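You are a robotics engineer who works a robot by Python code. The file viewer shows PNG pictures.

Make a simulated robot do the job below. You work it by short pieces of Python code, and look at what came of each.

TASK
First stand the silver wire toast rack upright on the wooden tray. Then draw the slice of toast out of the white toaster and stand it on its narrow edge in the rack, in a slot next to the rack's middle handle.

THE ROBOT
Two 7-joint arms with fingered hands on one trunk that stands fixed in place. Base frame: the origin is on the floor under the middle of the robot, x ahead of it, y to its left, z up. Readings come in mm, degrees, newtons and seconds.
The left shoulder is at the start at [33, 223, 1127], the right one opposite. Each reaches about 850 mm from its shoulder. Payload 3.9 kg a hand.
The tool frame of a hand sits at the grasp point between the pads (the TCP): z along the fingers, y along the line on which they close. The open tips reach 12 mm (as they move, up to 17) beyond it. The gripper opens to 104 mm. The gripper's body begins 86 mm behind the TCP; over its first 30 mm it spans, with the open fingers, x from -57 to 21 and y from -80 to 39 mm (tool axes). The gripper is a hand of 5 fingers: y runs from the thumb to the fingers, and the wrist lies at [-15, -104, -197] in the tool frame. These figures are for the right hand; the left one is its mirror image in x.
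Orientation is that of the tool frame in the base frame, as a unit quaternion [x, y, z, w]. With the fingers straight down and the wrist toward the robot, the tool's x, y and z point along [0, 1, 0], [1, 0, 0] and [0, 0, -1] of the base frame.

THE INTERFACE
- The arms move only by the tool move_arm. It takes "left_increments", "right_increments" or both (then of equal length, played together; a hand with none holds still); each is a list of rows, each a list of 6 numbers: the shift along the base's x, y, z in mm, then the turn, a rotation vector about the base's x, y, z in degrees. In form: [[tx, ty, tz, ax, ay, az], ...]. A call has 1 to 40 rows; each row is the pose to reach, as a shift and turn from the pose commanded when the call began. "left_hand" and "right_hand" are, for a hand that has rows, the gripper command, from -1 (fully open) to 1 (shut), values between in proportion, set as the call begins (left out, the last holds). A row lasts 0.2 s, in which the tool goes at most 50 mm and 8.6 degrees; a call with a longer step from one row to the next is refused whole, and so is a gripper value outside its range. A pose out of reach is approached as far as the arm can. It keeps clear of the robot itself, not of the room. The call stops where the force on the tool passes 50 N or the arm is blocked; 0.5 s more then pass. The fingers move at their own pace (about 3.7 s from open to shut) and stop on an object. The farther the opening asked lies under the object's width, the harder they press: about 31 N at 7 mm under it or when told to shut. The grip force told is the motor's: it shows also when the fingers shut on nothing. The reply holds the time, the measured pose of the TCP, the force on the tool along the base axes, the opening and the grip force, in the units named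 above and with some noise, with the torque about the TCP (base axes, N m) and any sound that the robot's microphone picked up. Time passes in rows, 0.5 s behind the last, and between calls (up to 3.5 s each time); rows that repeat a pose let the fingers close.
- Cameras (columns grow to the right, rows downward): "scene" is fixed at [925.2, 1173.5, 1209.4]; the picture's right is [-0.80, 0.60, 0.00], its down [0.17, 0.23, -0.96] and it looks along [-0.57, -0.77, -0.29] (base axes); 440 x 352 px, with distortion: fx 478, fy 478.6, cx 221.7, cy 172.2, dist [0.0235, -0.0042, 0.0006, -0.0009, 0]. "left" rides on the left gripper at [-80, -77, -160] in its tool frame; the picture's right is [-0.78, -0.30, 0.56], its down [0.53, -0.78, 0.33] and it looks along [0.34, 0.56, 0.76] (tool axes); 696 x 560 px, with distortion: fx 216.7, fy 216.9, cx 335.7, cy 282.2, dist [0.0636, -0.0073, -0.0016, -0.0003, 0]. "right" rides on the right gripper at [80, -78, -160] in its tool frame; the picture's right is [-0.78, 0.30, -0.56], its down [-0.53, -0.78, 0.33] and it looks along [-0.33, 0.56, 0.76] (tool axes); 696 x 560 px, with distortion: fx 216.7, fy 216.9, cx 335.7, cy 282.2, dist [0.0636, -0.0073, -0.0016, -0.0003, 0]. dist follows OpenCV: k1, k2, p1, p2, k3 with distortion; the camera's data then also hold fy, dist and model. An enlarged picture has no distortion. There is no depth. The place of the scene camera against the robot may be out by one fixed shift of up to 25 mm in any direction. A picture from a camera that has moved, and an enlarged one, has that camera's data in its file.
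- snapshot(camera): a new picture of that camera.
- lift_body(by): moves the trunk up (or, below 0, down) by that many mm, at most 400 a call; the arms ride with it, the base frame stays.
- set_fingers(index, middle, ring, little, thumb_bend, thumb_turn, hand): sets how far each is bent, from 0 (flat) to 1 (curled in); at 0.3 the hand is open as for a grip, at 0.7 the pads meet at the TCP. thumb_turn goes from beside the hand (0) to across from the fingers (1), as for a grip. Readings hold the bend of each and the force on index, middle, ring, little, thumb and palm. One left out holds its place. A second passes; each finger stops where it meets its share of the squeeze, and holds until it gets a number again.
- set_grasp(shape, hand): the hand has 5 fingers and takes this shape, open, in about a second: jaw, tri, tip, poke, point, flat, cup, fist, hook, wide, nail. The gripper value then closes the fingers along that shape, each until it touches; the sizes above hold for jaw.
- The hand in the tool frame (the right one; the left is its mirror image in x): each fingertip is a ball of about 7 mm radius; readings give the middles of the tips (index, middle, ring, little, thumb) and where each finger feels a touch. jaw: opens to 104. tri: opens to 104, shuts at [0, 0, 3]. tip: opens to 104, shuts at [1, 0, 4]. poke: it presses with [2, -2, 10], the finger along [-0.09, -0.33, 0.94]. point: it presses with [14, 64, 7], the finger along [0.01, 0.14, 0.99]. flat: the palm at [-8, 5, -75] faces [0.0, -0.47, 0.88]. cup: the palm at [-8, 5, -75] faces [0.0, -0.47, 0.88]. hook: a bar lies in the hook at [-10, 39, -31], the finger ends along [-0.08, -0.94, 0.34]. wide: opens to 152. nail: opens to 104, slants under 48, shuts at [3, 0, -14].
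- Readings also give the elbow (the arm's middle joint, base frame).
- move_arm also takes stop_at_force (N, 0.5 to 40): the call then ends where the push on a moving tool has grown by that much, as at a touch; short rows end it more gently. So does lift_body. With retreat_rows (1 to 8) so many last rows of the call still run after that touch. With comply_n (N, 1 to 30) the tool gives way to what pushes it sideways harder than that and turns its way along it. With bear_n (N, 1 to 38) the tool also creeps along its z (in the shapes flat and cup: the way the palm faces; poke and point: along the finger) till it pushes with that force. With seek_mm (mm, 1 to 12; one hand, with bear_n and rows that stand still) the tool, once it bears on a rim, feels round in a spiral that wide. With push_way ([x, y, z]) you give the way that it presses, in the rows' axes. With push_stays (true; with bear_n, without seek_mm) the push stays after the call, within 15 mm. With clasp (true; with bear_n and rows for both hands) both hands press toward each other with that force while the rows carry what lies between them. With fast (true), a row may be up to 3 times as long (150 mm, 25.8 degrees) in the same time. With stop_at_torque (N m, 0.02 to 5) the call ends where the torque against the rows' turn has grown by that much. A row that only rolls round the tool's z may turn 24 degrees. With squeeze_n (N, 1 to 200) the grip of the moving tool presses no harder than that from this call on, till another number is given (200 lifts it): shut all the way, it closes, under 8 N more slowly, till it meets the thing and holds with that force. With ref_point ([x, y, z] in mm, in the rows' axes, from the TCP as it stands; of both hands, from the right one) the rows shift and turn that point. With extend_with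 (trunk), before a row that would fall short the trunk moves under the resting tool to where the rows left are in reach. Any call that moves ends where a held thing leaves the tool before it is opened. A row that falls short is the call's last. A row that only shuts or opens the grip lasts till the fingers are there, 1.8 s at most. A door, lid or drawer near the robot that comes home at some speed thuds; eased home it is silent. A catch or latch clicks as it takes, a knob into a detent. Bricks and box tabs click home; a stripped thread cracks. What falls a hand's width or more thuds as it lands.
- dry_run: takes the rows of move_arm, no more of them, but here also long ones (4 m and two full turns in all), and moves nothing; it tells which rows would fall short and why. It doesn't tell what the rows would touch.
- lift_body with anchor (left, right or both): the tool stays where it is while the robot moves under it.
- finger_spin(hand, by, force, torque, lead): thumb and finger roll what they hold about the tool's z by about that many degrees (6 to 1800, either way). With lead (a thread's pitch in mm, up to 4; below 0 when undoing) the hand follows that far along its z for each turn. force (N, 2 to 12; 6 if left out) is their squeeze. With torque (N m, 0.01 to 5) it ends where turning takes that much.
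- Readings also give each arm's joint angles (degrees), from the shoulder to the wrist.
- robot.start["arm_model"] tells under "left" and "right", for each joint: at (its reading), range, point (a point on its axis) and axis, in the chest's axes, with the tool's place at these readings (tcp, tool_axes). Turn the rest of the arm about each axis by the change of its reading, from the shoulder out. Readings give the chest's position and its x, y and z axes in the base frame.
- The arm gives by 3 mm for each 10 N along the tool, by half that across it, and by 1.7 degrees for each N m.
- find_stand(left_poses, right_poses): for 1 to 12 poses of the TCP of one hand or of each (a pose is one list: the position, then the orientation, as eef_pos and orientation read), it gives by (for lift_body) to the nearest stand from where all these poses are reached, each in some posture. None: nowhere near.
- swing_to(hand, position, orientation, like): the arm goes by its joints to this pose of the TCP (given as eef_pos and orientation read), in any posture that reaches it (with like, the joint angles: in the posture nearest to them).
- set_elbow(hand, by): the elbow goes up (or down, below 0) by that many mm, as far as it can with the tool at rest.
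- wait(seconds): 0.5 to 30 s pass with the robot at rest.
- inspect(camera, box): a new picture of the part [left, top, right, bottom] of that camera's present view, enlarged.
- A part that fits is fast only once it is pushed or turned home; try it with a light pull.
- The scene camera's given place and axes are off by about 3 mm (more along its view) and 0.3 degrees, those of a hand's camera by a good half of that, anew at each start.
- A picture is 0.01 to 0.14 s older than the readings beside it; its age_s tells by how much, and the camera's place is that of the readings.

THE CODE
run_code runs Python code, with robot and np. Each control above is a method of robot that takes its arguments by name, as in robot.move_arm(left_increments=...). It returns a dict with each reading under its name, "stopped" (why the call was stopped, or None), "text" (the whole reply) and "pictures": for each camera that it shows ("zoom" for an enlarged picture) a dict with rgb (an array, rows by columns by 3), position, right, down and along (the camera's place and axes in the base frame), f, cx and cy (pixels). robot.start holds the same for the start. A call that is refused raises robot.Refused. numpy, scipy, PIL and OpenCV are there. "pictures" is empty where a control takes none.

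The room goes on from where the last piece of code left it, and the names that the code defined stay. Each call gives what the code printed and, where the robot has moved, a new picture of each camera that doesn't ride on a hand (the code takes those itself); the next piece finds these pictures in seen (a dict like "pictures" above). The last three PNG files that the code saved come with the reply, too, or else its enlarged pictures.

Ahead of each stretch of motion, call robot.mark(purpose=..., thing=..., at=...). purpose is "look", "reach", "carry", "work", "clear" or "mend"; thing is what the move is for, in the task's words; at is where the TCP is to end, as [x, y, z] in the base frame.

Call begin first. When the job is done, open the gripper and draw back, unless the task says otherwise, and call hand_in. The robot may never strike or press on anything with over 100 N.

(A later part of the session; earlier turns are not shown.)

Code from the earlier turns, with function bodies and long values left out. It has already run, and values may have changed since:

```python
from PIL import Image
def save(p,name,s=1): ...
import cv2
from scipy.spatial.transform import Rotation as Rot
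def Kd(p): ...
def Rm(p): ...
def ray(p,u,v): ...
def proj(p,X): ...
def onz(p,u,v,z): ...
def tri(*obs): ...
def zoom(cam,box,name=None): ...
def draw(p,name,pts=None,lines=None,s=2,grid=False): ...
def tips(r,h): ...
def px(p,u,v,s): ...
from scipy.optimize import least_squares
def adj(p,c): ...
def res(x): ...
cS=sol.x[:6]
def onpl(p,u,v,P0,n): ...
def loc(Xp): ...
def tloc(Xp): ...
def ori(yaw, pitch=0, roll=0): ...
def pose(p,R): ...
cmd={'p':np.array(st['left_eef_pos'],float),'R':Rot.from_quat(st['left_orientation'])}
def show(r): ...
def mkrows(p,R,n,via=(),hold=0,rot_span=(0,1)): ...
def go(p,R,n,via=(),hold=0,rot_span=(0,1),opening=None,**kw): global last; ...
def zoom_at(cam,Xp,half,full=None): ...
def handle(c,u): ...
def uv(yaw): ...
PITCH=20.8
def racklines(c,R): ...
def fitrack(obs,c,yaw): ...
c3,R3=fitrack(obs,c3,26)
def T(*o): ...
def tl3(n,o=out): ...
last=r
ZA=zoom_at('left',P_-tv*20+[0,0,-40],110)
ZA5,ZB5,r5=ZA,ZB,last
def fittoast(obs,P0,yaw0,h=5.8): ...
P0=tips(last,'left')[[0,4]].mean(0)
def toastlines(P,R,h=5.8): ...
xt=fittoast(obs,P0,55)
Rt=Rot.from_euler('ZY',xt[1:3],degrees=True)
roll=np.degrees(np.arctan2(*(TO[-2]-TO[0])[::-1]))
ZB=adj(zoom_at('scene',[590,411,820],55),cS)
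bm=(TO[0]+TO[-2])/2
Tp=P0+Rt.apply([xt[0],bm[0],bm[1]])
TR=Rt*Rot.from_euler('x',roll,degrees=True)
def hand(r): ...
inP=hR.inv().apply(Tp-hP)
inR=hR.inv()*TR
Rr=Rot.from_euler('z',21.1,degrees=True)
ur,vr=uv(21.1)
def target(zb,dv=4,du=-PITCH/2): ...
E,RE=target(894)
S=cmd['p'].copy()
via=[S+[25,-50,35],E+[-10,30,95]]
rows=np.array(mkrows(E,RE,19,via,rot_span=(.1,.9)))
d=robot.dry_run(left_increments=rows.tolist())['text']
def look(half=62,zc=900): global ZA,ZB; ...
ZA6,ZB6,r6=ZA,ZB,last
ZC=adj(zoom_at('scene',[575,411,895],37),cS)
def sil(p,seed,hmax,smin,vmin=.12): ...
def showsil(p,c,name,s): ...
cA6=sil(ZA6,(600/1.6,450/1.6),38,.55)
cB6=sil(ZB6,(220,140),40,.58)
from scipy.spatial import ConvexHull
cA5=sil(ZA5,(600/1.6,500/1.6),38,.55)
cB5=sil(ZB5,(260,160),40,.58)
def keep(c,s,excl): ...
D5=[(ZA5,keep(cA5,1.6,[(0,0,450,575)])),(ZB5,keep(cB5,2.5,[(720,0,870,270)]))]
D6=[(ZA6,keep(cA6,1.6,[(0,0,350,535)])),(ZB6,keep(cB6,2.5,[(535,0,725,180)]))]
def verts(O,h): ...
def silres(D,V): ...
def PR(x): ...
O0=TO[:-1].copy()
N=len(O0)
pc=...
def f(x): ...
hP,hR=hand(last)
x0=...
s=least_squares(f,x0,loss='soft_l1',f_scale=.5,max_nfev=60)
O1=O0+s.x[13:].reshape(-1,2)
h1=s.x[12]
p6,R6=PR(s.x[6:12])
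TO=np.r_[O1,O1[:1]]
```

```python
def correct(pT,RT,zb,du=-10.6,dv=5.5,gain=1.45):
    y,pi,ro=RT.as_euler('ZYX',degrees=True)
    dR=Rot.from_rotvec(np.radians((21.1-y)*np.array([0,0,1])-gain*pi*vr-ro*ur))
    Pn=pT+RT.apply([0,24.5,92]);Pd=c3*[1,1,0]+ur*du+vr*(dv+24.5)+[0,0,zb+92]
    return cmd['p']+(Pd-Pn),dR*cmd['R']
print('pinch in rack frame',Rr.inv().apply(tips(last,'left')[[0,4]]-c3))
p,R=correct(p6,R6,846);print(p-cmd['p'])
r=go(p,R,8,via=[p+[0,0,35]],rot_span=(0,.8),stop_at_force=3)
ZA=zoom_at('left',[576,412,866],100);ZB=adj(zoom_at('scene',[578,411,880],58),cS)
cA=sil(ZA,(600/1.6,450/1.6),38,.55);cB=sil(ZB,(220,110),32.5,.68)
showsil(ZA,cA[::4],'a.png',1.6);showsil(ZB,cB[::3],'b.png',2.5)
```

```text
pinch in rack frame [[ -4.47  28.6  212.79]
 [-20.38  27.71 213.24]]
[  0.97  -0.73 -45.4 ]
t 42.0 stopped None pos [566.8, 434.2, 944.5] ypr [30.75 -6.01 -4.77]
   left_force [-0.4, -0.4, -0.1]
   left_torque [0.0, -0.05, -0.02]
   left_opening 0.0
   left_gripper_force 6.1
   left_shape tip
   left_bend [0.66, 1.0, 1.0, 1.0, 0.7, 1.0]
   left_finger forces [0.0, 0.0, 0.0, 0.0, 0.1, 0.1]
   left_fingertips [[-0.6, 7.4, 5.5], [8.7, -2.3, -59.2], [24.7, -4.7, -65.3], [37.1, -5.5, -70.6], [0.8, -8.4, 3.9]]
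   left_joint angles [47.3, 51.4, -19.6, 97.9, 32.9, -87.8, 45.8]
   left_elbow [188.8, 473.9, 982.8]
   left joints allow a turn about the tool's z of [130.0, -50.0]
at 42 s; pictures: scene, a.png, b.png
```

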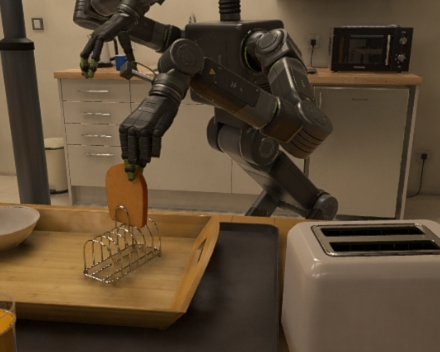

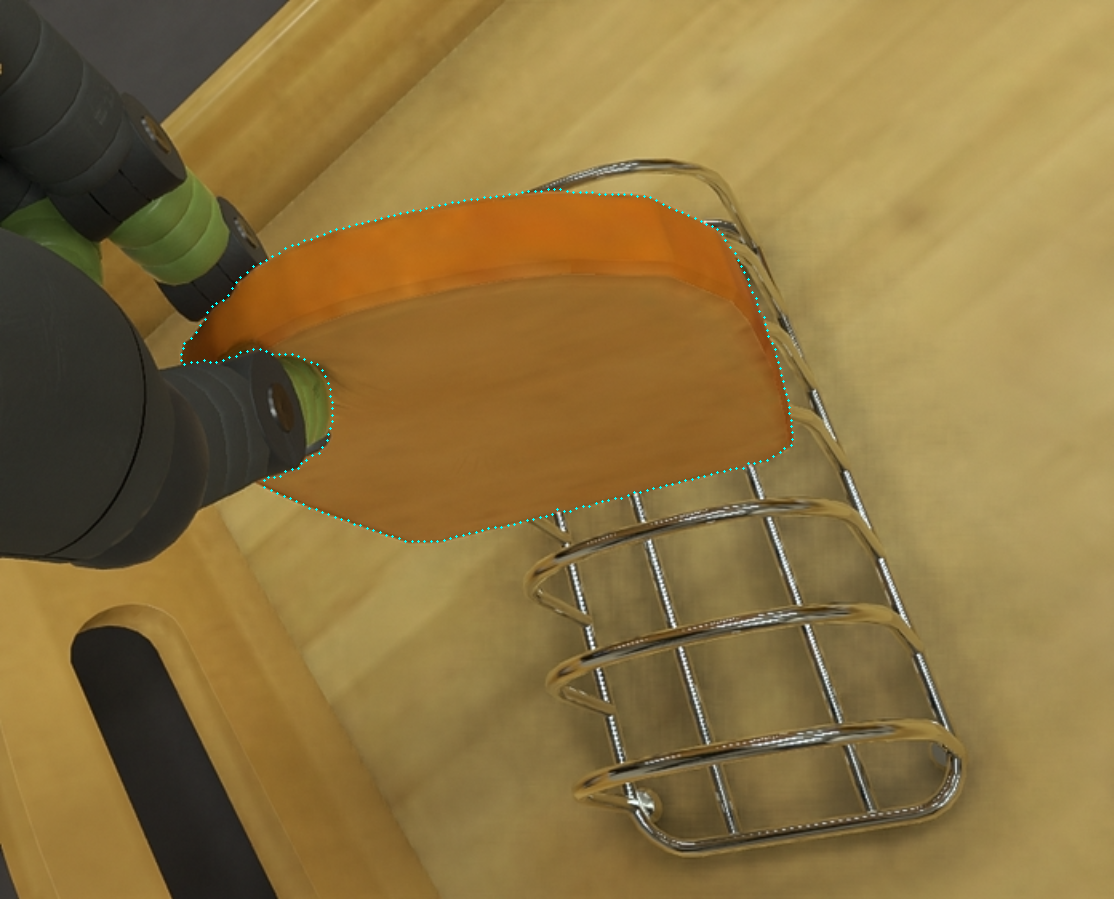

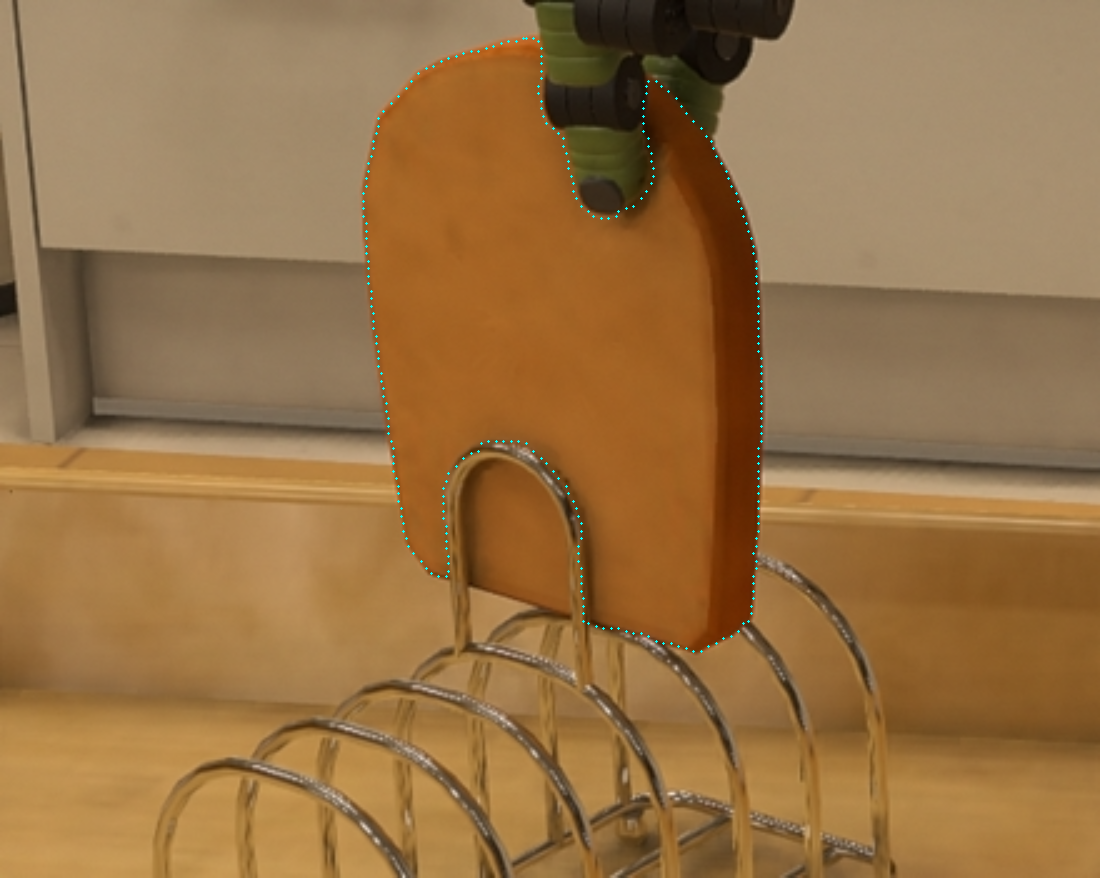

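```python
def fitpose(D,p0):
    V=verts(O1,h1)
    s=least_squares(lambda x:silres(D,x[:3]+PR(x)[1].apply(V)),np.r_[p0,21,0,0],loss='soft_l1',f_scale=.5)
    p,R=PR(s.x);print('rack frame',Rr.inv().apply(p-c3),s.x[3:],np.std(s.fun));return p,R
p7,R7=fitpose([(ZA,keep(cA,1.6,[(0,0,345,495)])),(ZB,keep(cB,2.5,[(530,0,722,230),(435,430,595,640)]))],[576,412,846])
print('pinch in rack frame',Rr.inv().apply(tips(last,'left')[[0,4]]-c3))
draw(ZA,'a.png',None,toastlines(p7,R7,h1)+racklines(c3,R3),1.6);draw(ZB,'b.png',None,toastlines(p7,R7,h1)+racklines(c3,R3),2.5)
```

```text
rack frame [-9.62  6.47 75.97] [20.32  0.58 -0.53] 0.25222384512348867
pinch in rack frame [[ -3.45  29.47 168.41]
 [-19.35  28.32 168.22]]
at 42 s; pictures: a.png, b.png
```

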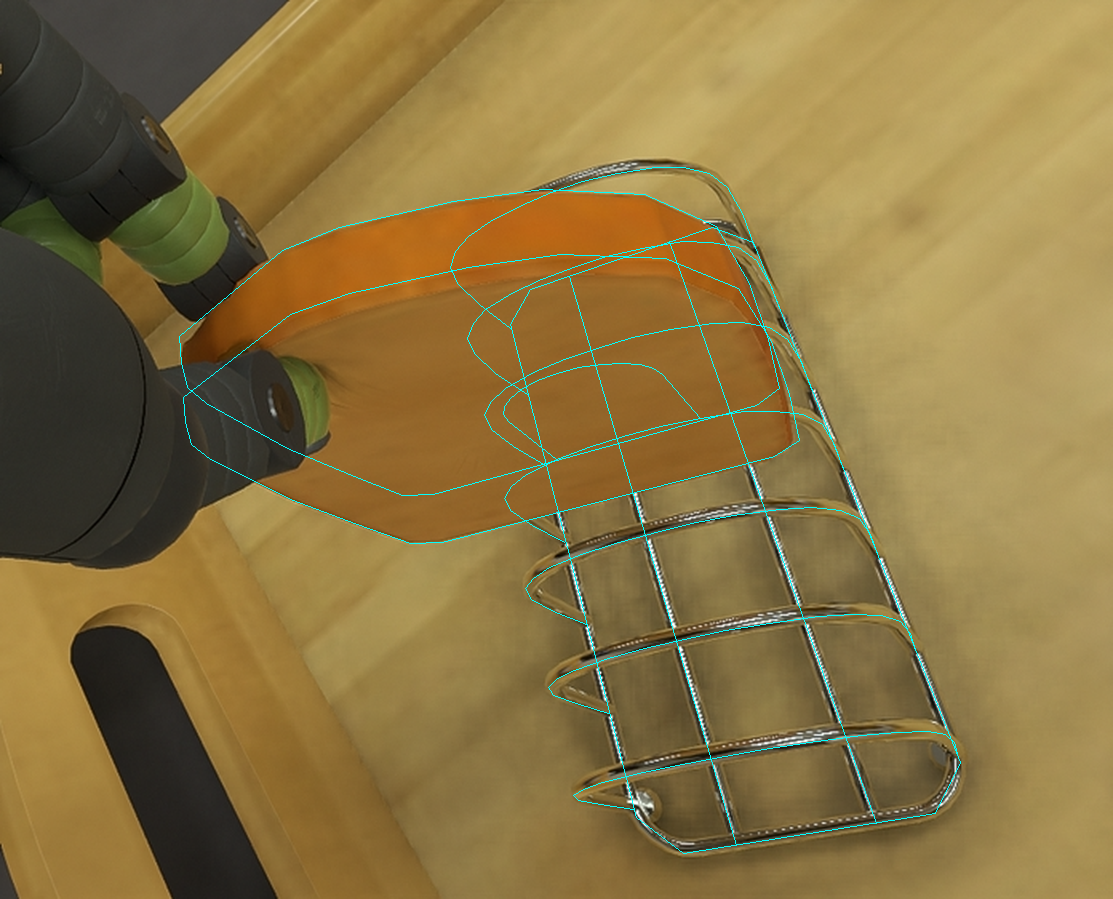

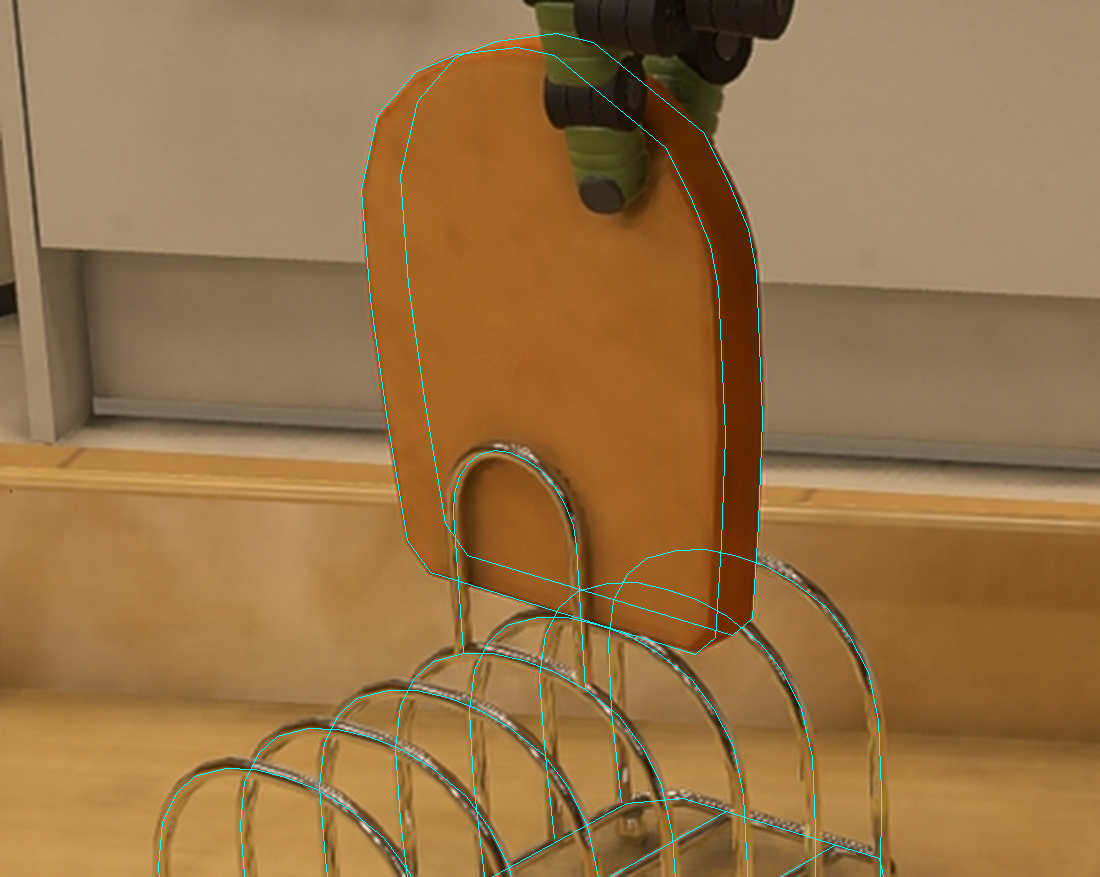

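```python
r=go(cmd['p']-.7*ur+.5*vr+[0,0,-52],Rot.from_euler('z',.7,degrees=True)*cmd['R'],7,stop_at_force=2.5)
ZA=zoom_at('left',[576,412,815],100);ZB=adj(zoom_at('scene',[578,411,840],62),cS)
hP,hR=hand(last)
print('pinch in rack frame',Rr.inv().apply(tips(last,'left')[[0,4]]-c3))
draw(ZA,'a.png',None,racklines(c3,R3)[:1],1.6);draw(ZB,'b.png',None,toastlines(p7+[0,0,-52],R7,h1)[:1]+racklines(c3,R3)[6:7],2.5)
```

```text
t 44.8 stopped None pos [565.0, 434.0, 891.5] ypr [31.82 -5.71 -4.83]
   left_force [-0.4, -0.6, 0.0]
   left_torque [0.03, -0.02, 0.04]
   left_opening 0.0
   left_gripper_force 7.3
   left_shape tip
   left_bend [0.66, 1.0, 1.0, 1.0, 0.7, 1.0]
   left_finger forces [0.0, 0.1, 0.0, 0.0, 0.0, 0.1]
   left_fingertips [[-0.6, 7.4, 5.5], [8.7, -2.3, -59.2], [24.7, -4.7, -65.3], [37.1, -5.5, -70.6], [0.8, -8.4, 3.9]]
   left_joint angles [40.4, 50.8, -19.6, 97.5, 29.6, -82.1, 48.7]
   left_elbow [172.5, 472.3, 963.7]
   left joints allow a turn about the tool's z of [130.0, -60.0]
pinch in rack frame [[ -5.24  30.07 115.37]
 [-21.11  28.62 115.26]]
at 45 s; pictures: scene, a.png, b.png
```

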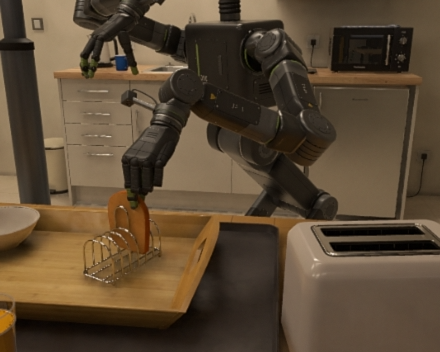

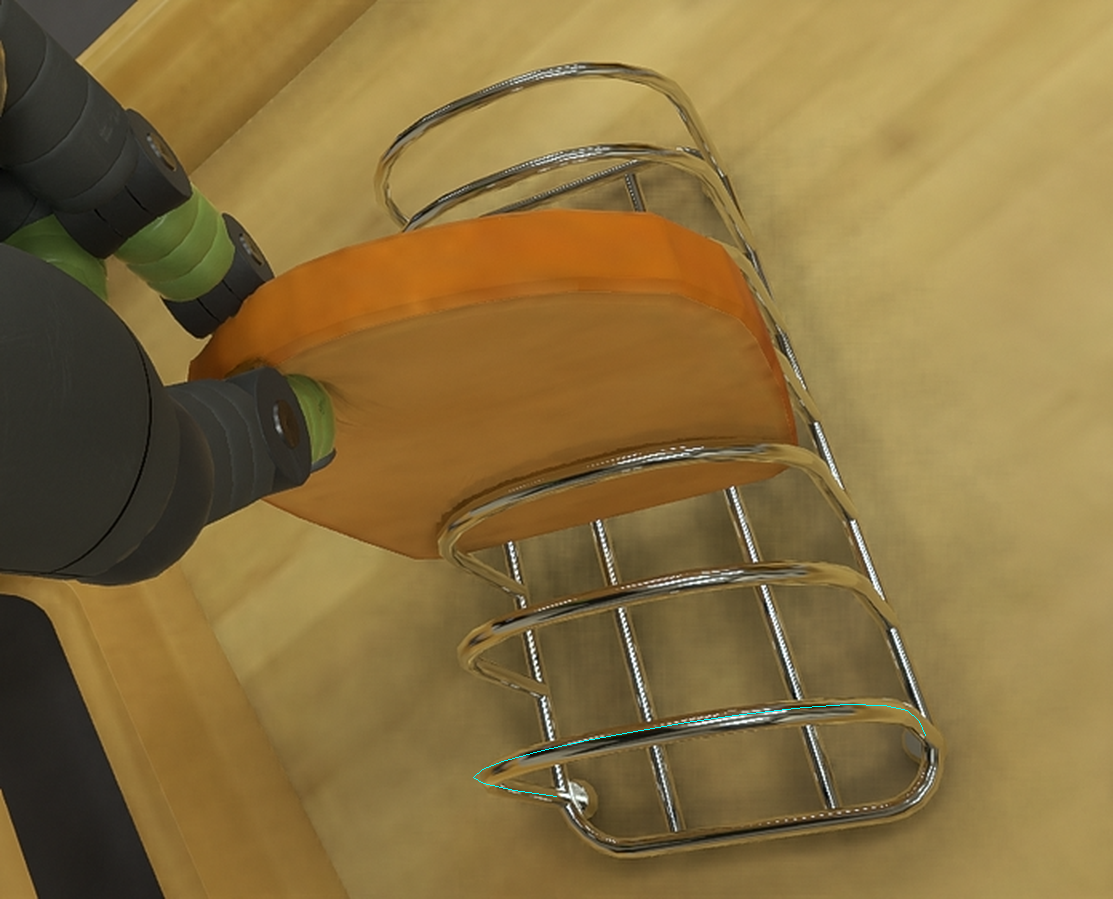

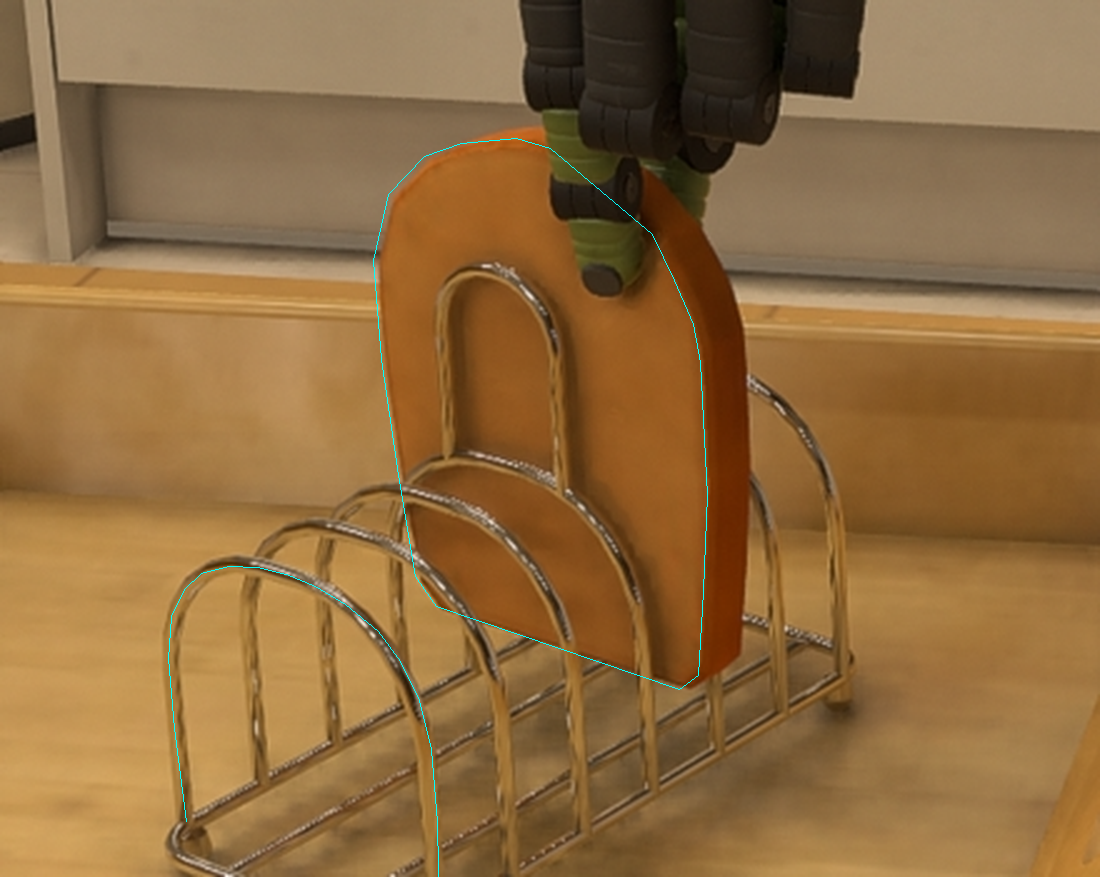

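```python
r=go(cmd['p']+1.2*ur+[0,0,-21.5],cmd['R'],6,stop_at_force=2.5)
ZA=zoom_at('left',[576,412,800],100);ZB=adj(zoom_at('scene',[578,411,828],58),cS)
print('pinch in rack frame',Rr.inv().apply(tips(last,'left')[[0,4]]-c3))
ZC=adj(zoom_at('scene',[575,425,785],37),cS)
draw(ZA,'a.png',None,None,1.6);draw(ZB,'b.png',None,racklines(c3,R3)[6:7],2.5);draw(ZC,'c.png',None,toastlines(c3-10.4*ur+7*vr+[0,0,1.9],Rr,h1)[:1],2.5)
```

```text
t 46.5 stopped None pos [568.0, 434.3, 870.8] ypr [31.82 -5.71 -4.83]
   left_force [-0.4, -0.4, -0.4]
   left_torque [0.04, 0.0, 0.01]
   left_opening 0.0
   left_gripper_force 6.5
   left_shape tip
   left_bend [0.66, 1.0, 1.0, 1.0, 0.7, 1.0]
   left_finger forces [0.0, 0.0, 0.0, 0.0, 0.1, 0.0]
   left_fingertips [[-0.6, 7.4, 5.5], [8.7, -2.3, -59.2], [24.7, -4.7, -65.3], [37.1, -5.5, -70.6], [0.8, -8.4, 3.9]]
   left_joint angles [38.4, 50.0, -20.0, 96.3, 28.2, -79.4, 49.2]
   left_elbow [169.8, 471.1, 958.0]
   left joints allow a turn about the tool's z of [130.0, -130.0]
pinch in rack frame [[ -2.33  29.27  94.67]
 [-18.21  27.82  94.56]]
at 47 s; pictures: scene, a.png, b.png, c.png
```

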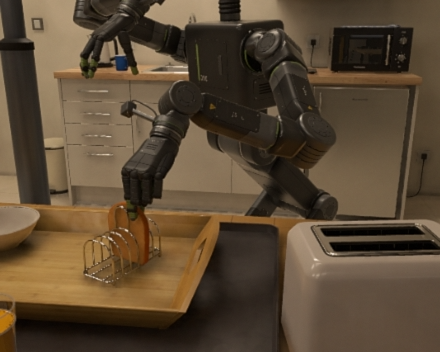

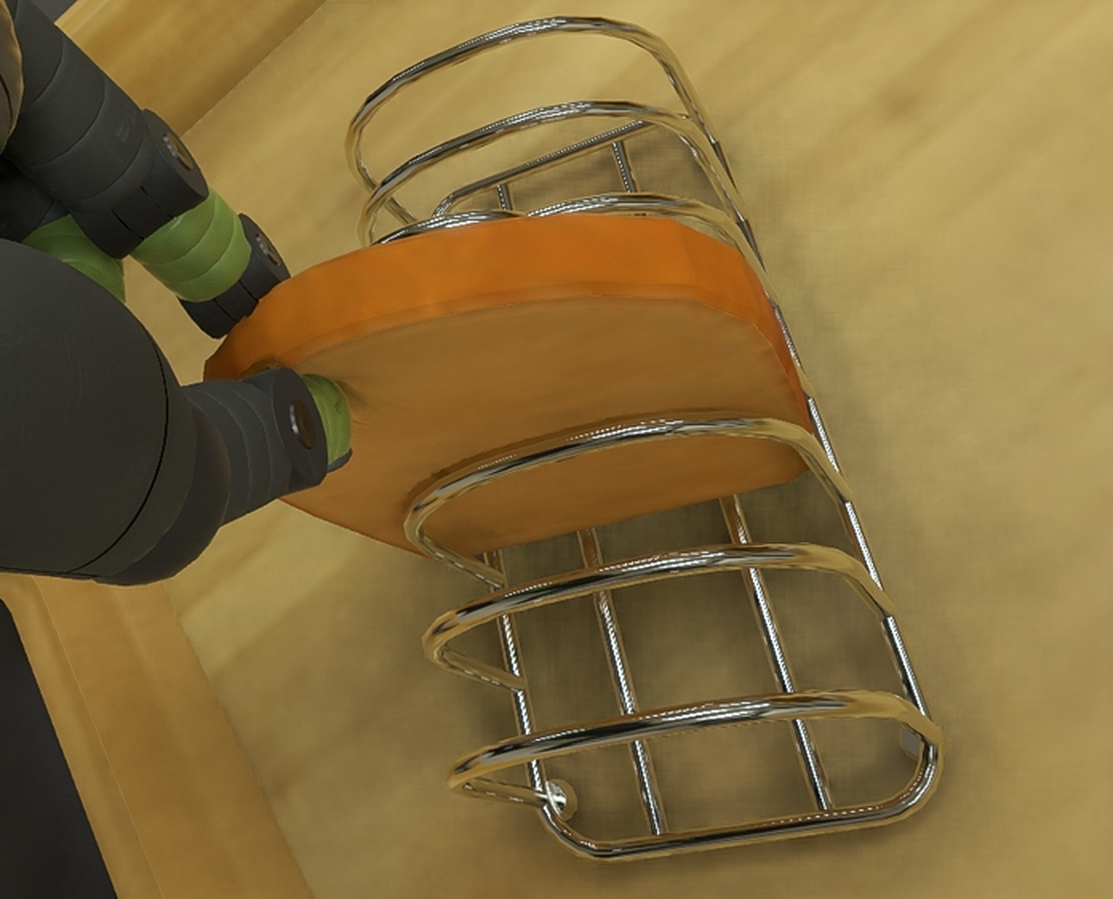

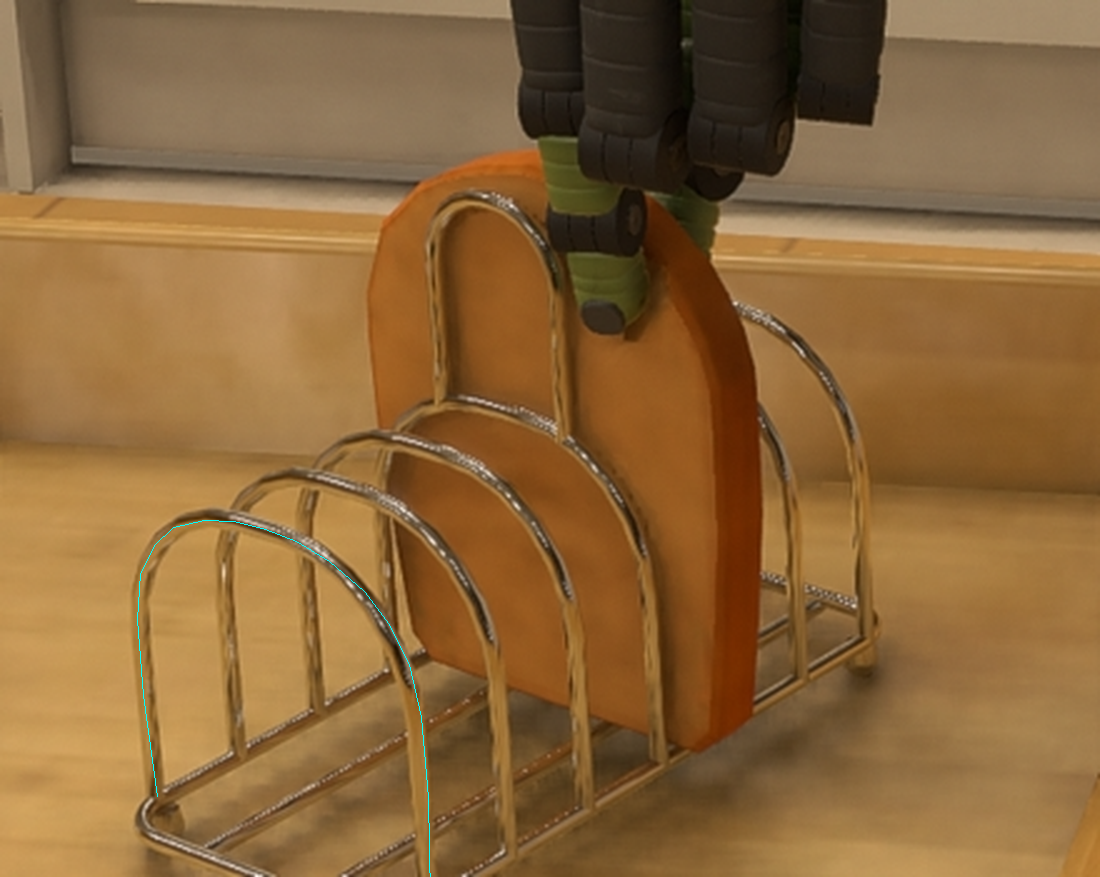

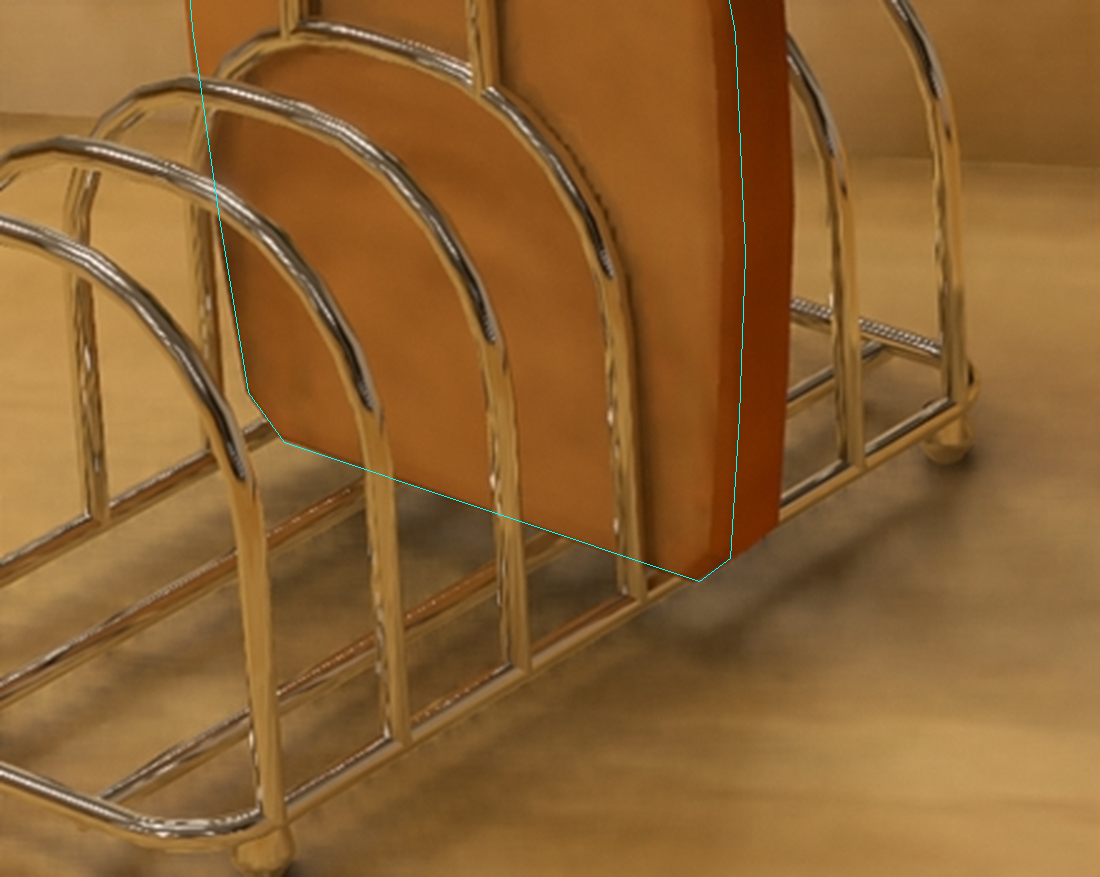

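```python
end=cmd['p']+vr*45-ur*50+[0,0,150]
robot.mark(purpose='clear',thing='slice of toast',at=list(map(float,end)))
r=robot.move_arm(left_increments=[[0,0,0,0,0,0]],left_hand=float(1-40/52));last=r;show(r)
ZA=zoom_at('left',[576,412,830],100);ZB=adj(zoom_at('scene',[578,411,828],58),cS)
print('pinch in rack frame',Rr.inv().apply(tips(last,'left')[[0,4]]-c3))
draw(ZA,'a.png',None,None,1.6);draw(ZB,'b.png',None,racklines(c3,R3)[6:7],2.5)
```

```text
t 47.7 stopped None pos [568.0, 434.3, 871.1] ypr [31.82 -5.71 -4.83]
   left_force [0.1, 0.5, 0.1]
   left_mean force [0.09, -0.09, -0.17]
   left_torque [-0.02, -0.01, 0.0]
   left_opening 40.0
   left_gripper_force 0.2
   left_shape tip
   left_bend [0.54, 0.93, 0.95, 0.96, 0.56, 1.0]
   left_finger forces [0.0, 0.1, 0.1, 0.0, 0.0, 0.1]
   left_fingertips [[-0.1, 28.2, 3.6], [9.7, -3.8, -47.8], [24.7, -7.1, -54.3], [35.8, -8.0, -62.5], [0.3, -27.8, 3.2]]
   left_joint angles [38.4, 50.0, -19.9, 96.3, 28.2, -79.3, 49.2]
   left_elbow [169.6, 467.2, 956.7]
   left joints allow a turn about the tool's z of [130.0, -130.0]
pinch in rack frame [[ 17.7   33.73  98.88]
 [-37.16  23.78  93.67]]
at 48 s; pictures: scene, a.png, b.png
```

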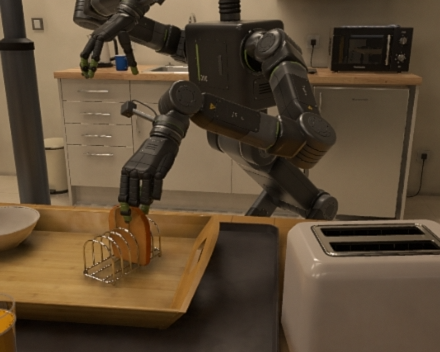

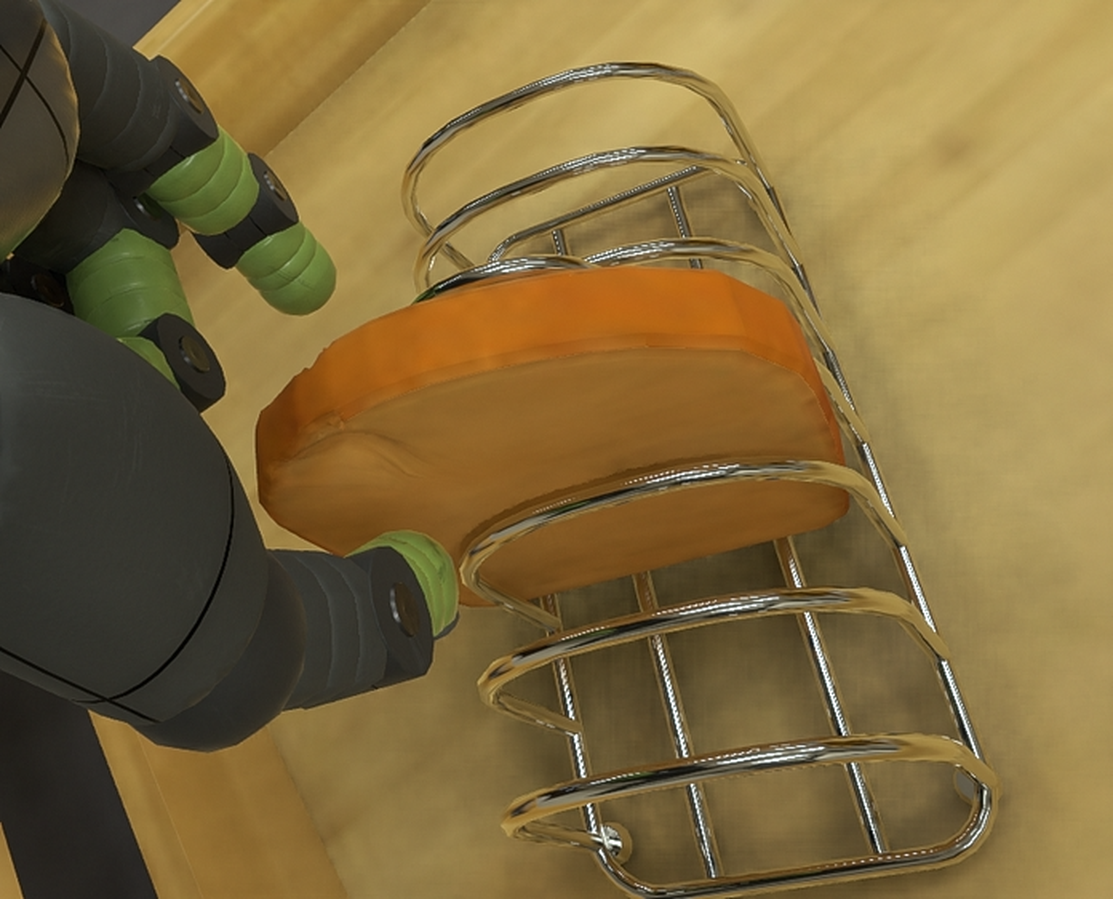

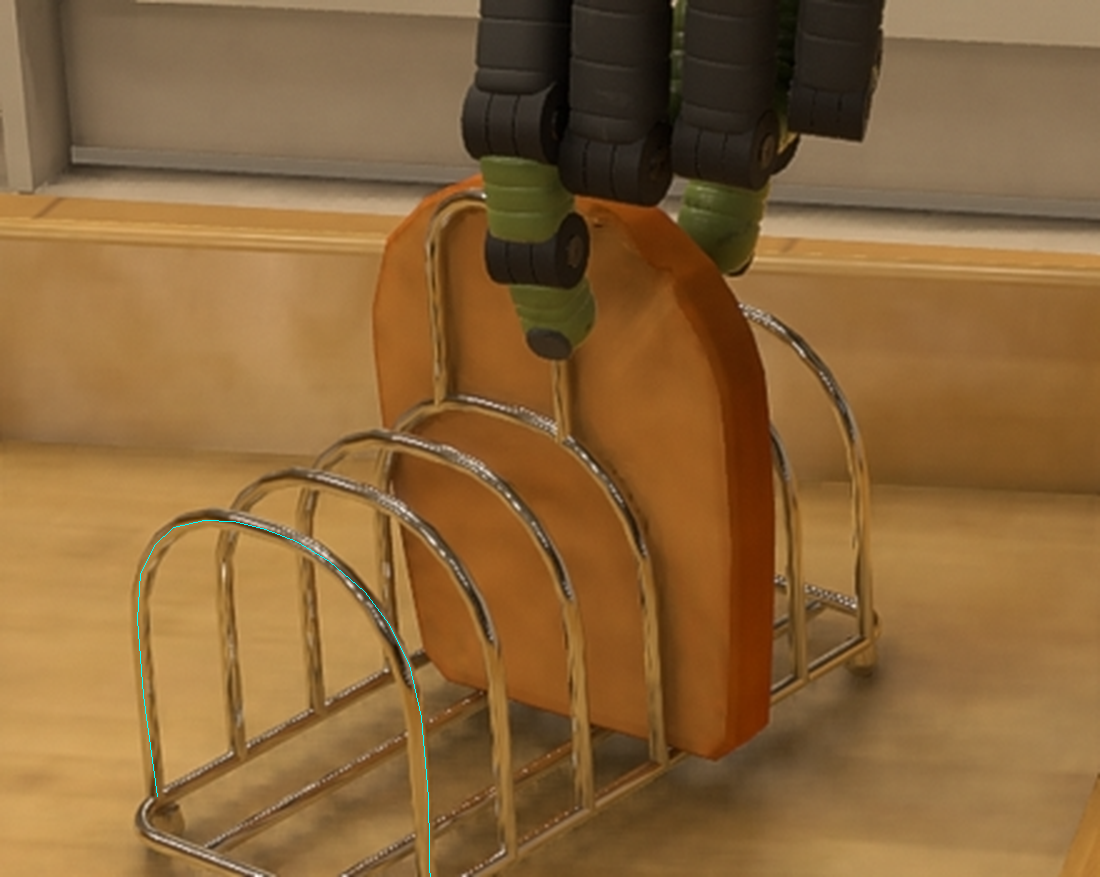

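```python
ZBprev=ZB
r=go(end,ori(30),10,via=[cmd['p']+vr*5+[0,0,70],cmd['p']+vr*10+[0,0,110]],opening=104,rot_span=(.3,1))
ZA=zoom_at('left',[580,412,815],70);ZB=adj(zoom_at('scene',[578,411,828],58),cS)
L9=robot.snapshot(camera='left')['pictures']['left']
draw(ZA,'a.png',None,None,1.5);draw(ZB,'b.png',None,None,2.5);draw(L9,'c.png',s=1.5)
```

```text
t 50.1 stopped None pos [503.0, 459.7, 1020.9] ypr [29.84 -0.3   0.17]
   left_force [0.2, 0.4, -0.4]
   left_torque [0.0, 0.0, 0.02]
   left_opening 97.4
   left_gripper_force 0.0
   left_shape tip
   left_bend [0.31, 0.93, 0.95, 0.96, 0.33, 0.97]
   left_finger forces [0.0, 0.0, 0.0, 0.0, 0.1, 0.0]
   left_fingertips [[0.3, 57.9, 1.4], [9.0, -4.0, -47.3], [24.7, -7.1, -54.3], [35.8, -8.0, -62.5], [-0.3, -59.4, 2.1]]
   left_joint angles [55.2, 57.9, -16.4, 101.9, 43.2, -104.4, 39.8]
   left_elbow [183.9, 498.2, 1026.2]
   left joints allow a turn about the tool's z of [120.0, -120.0]
at 52 s; pictures: scene, a.png, b.png, c.png
```

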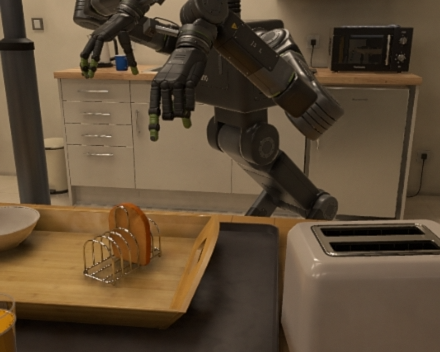

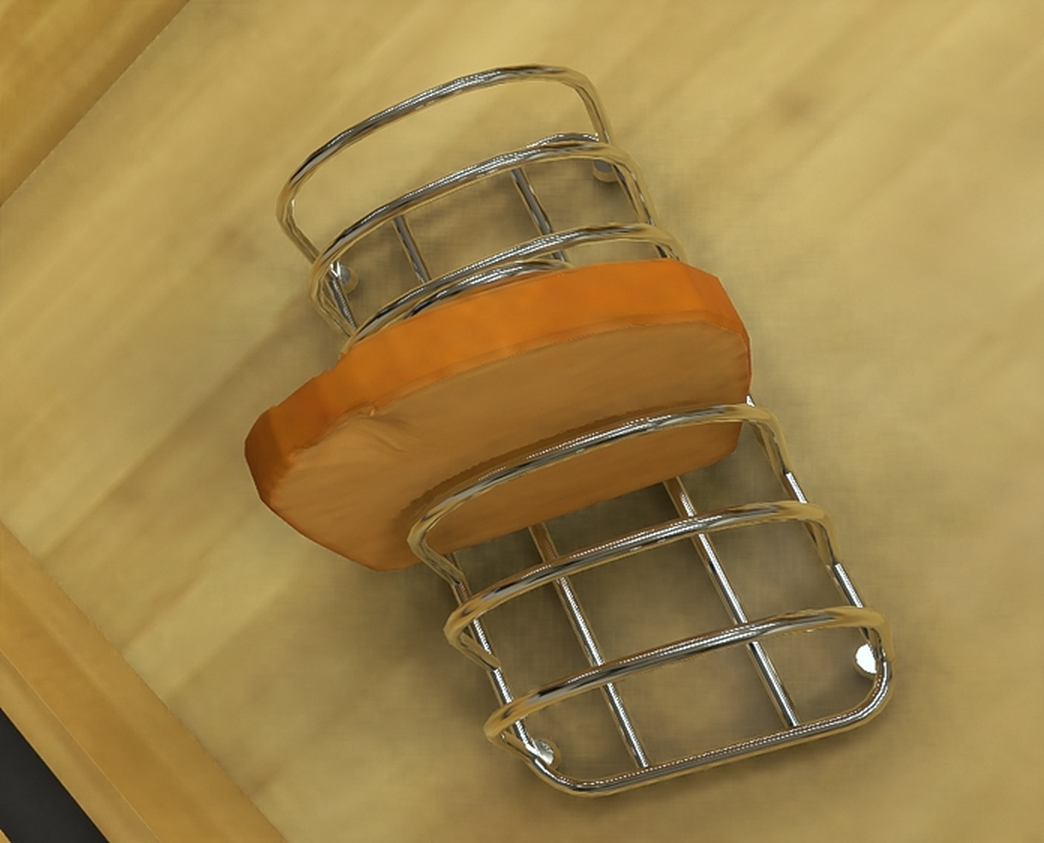

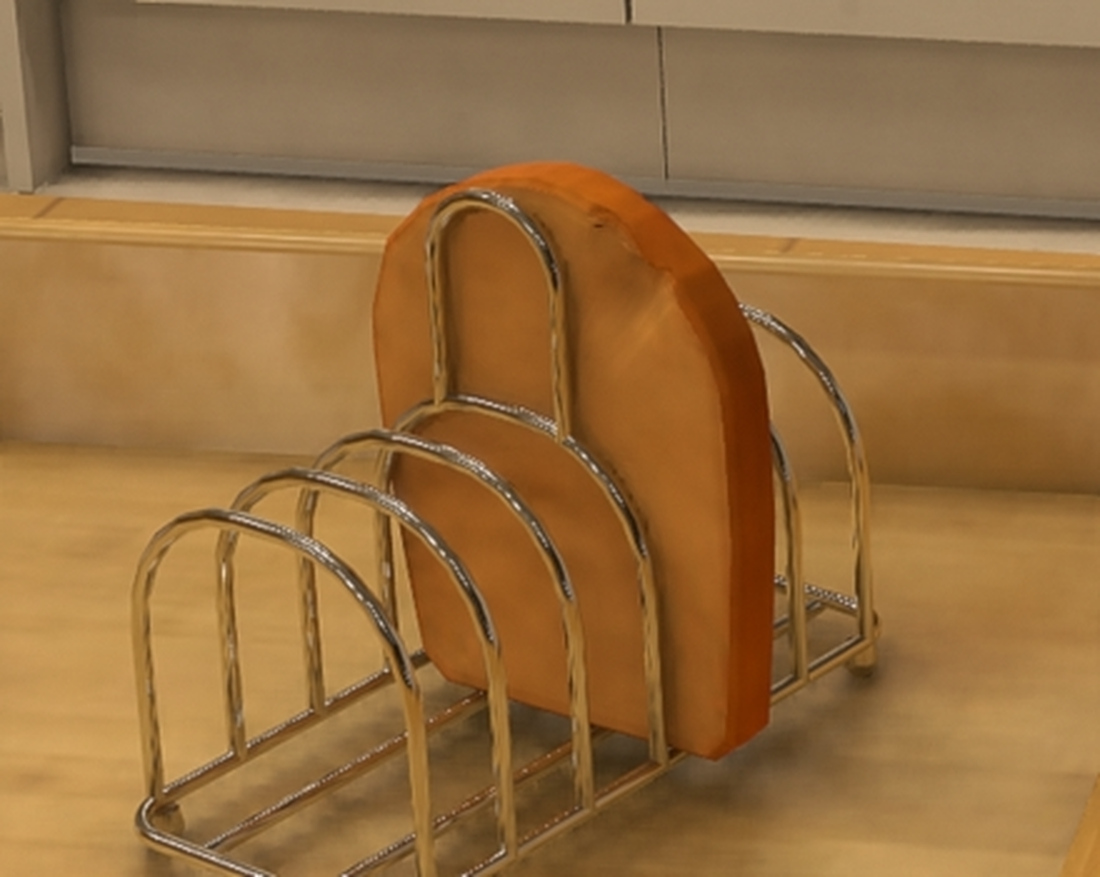

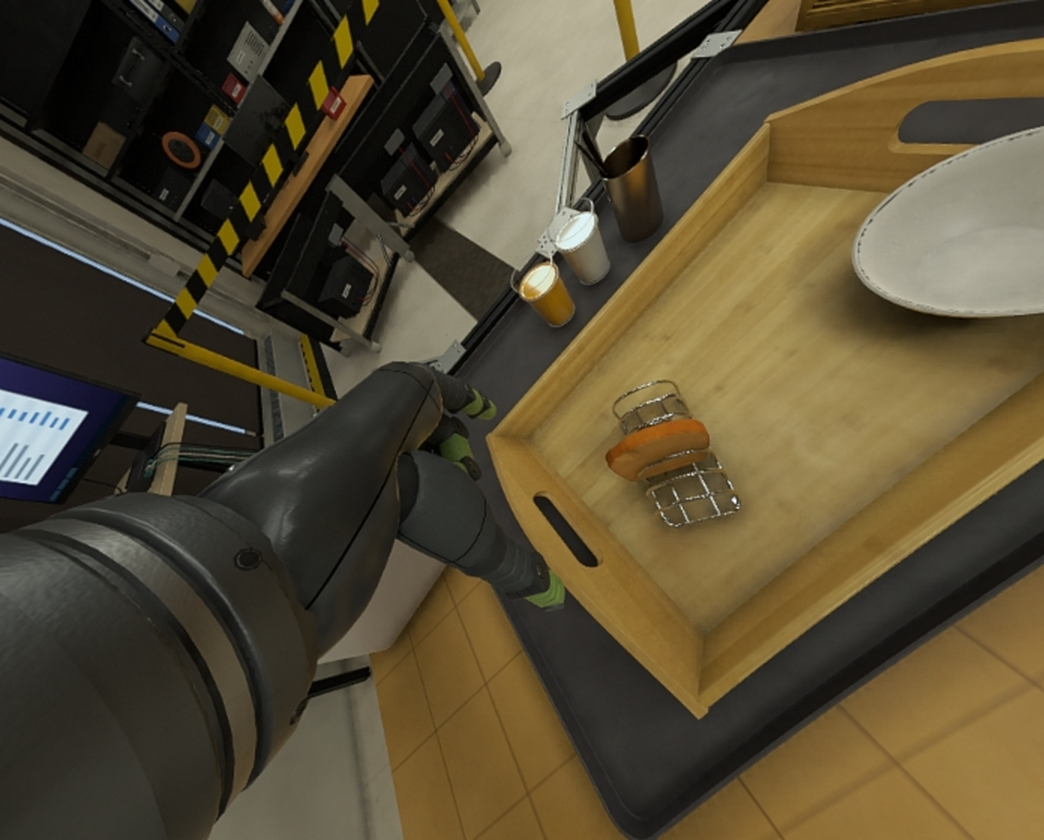

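Request:
hand_in()

```text
Handed in.
```

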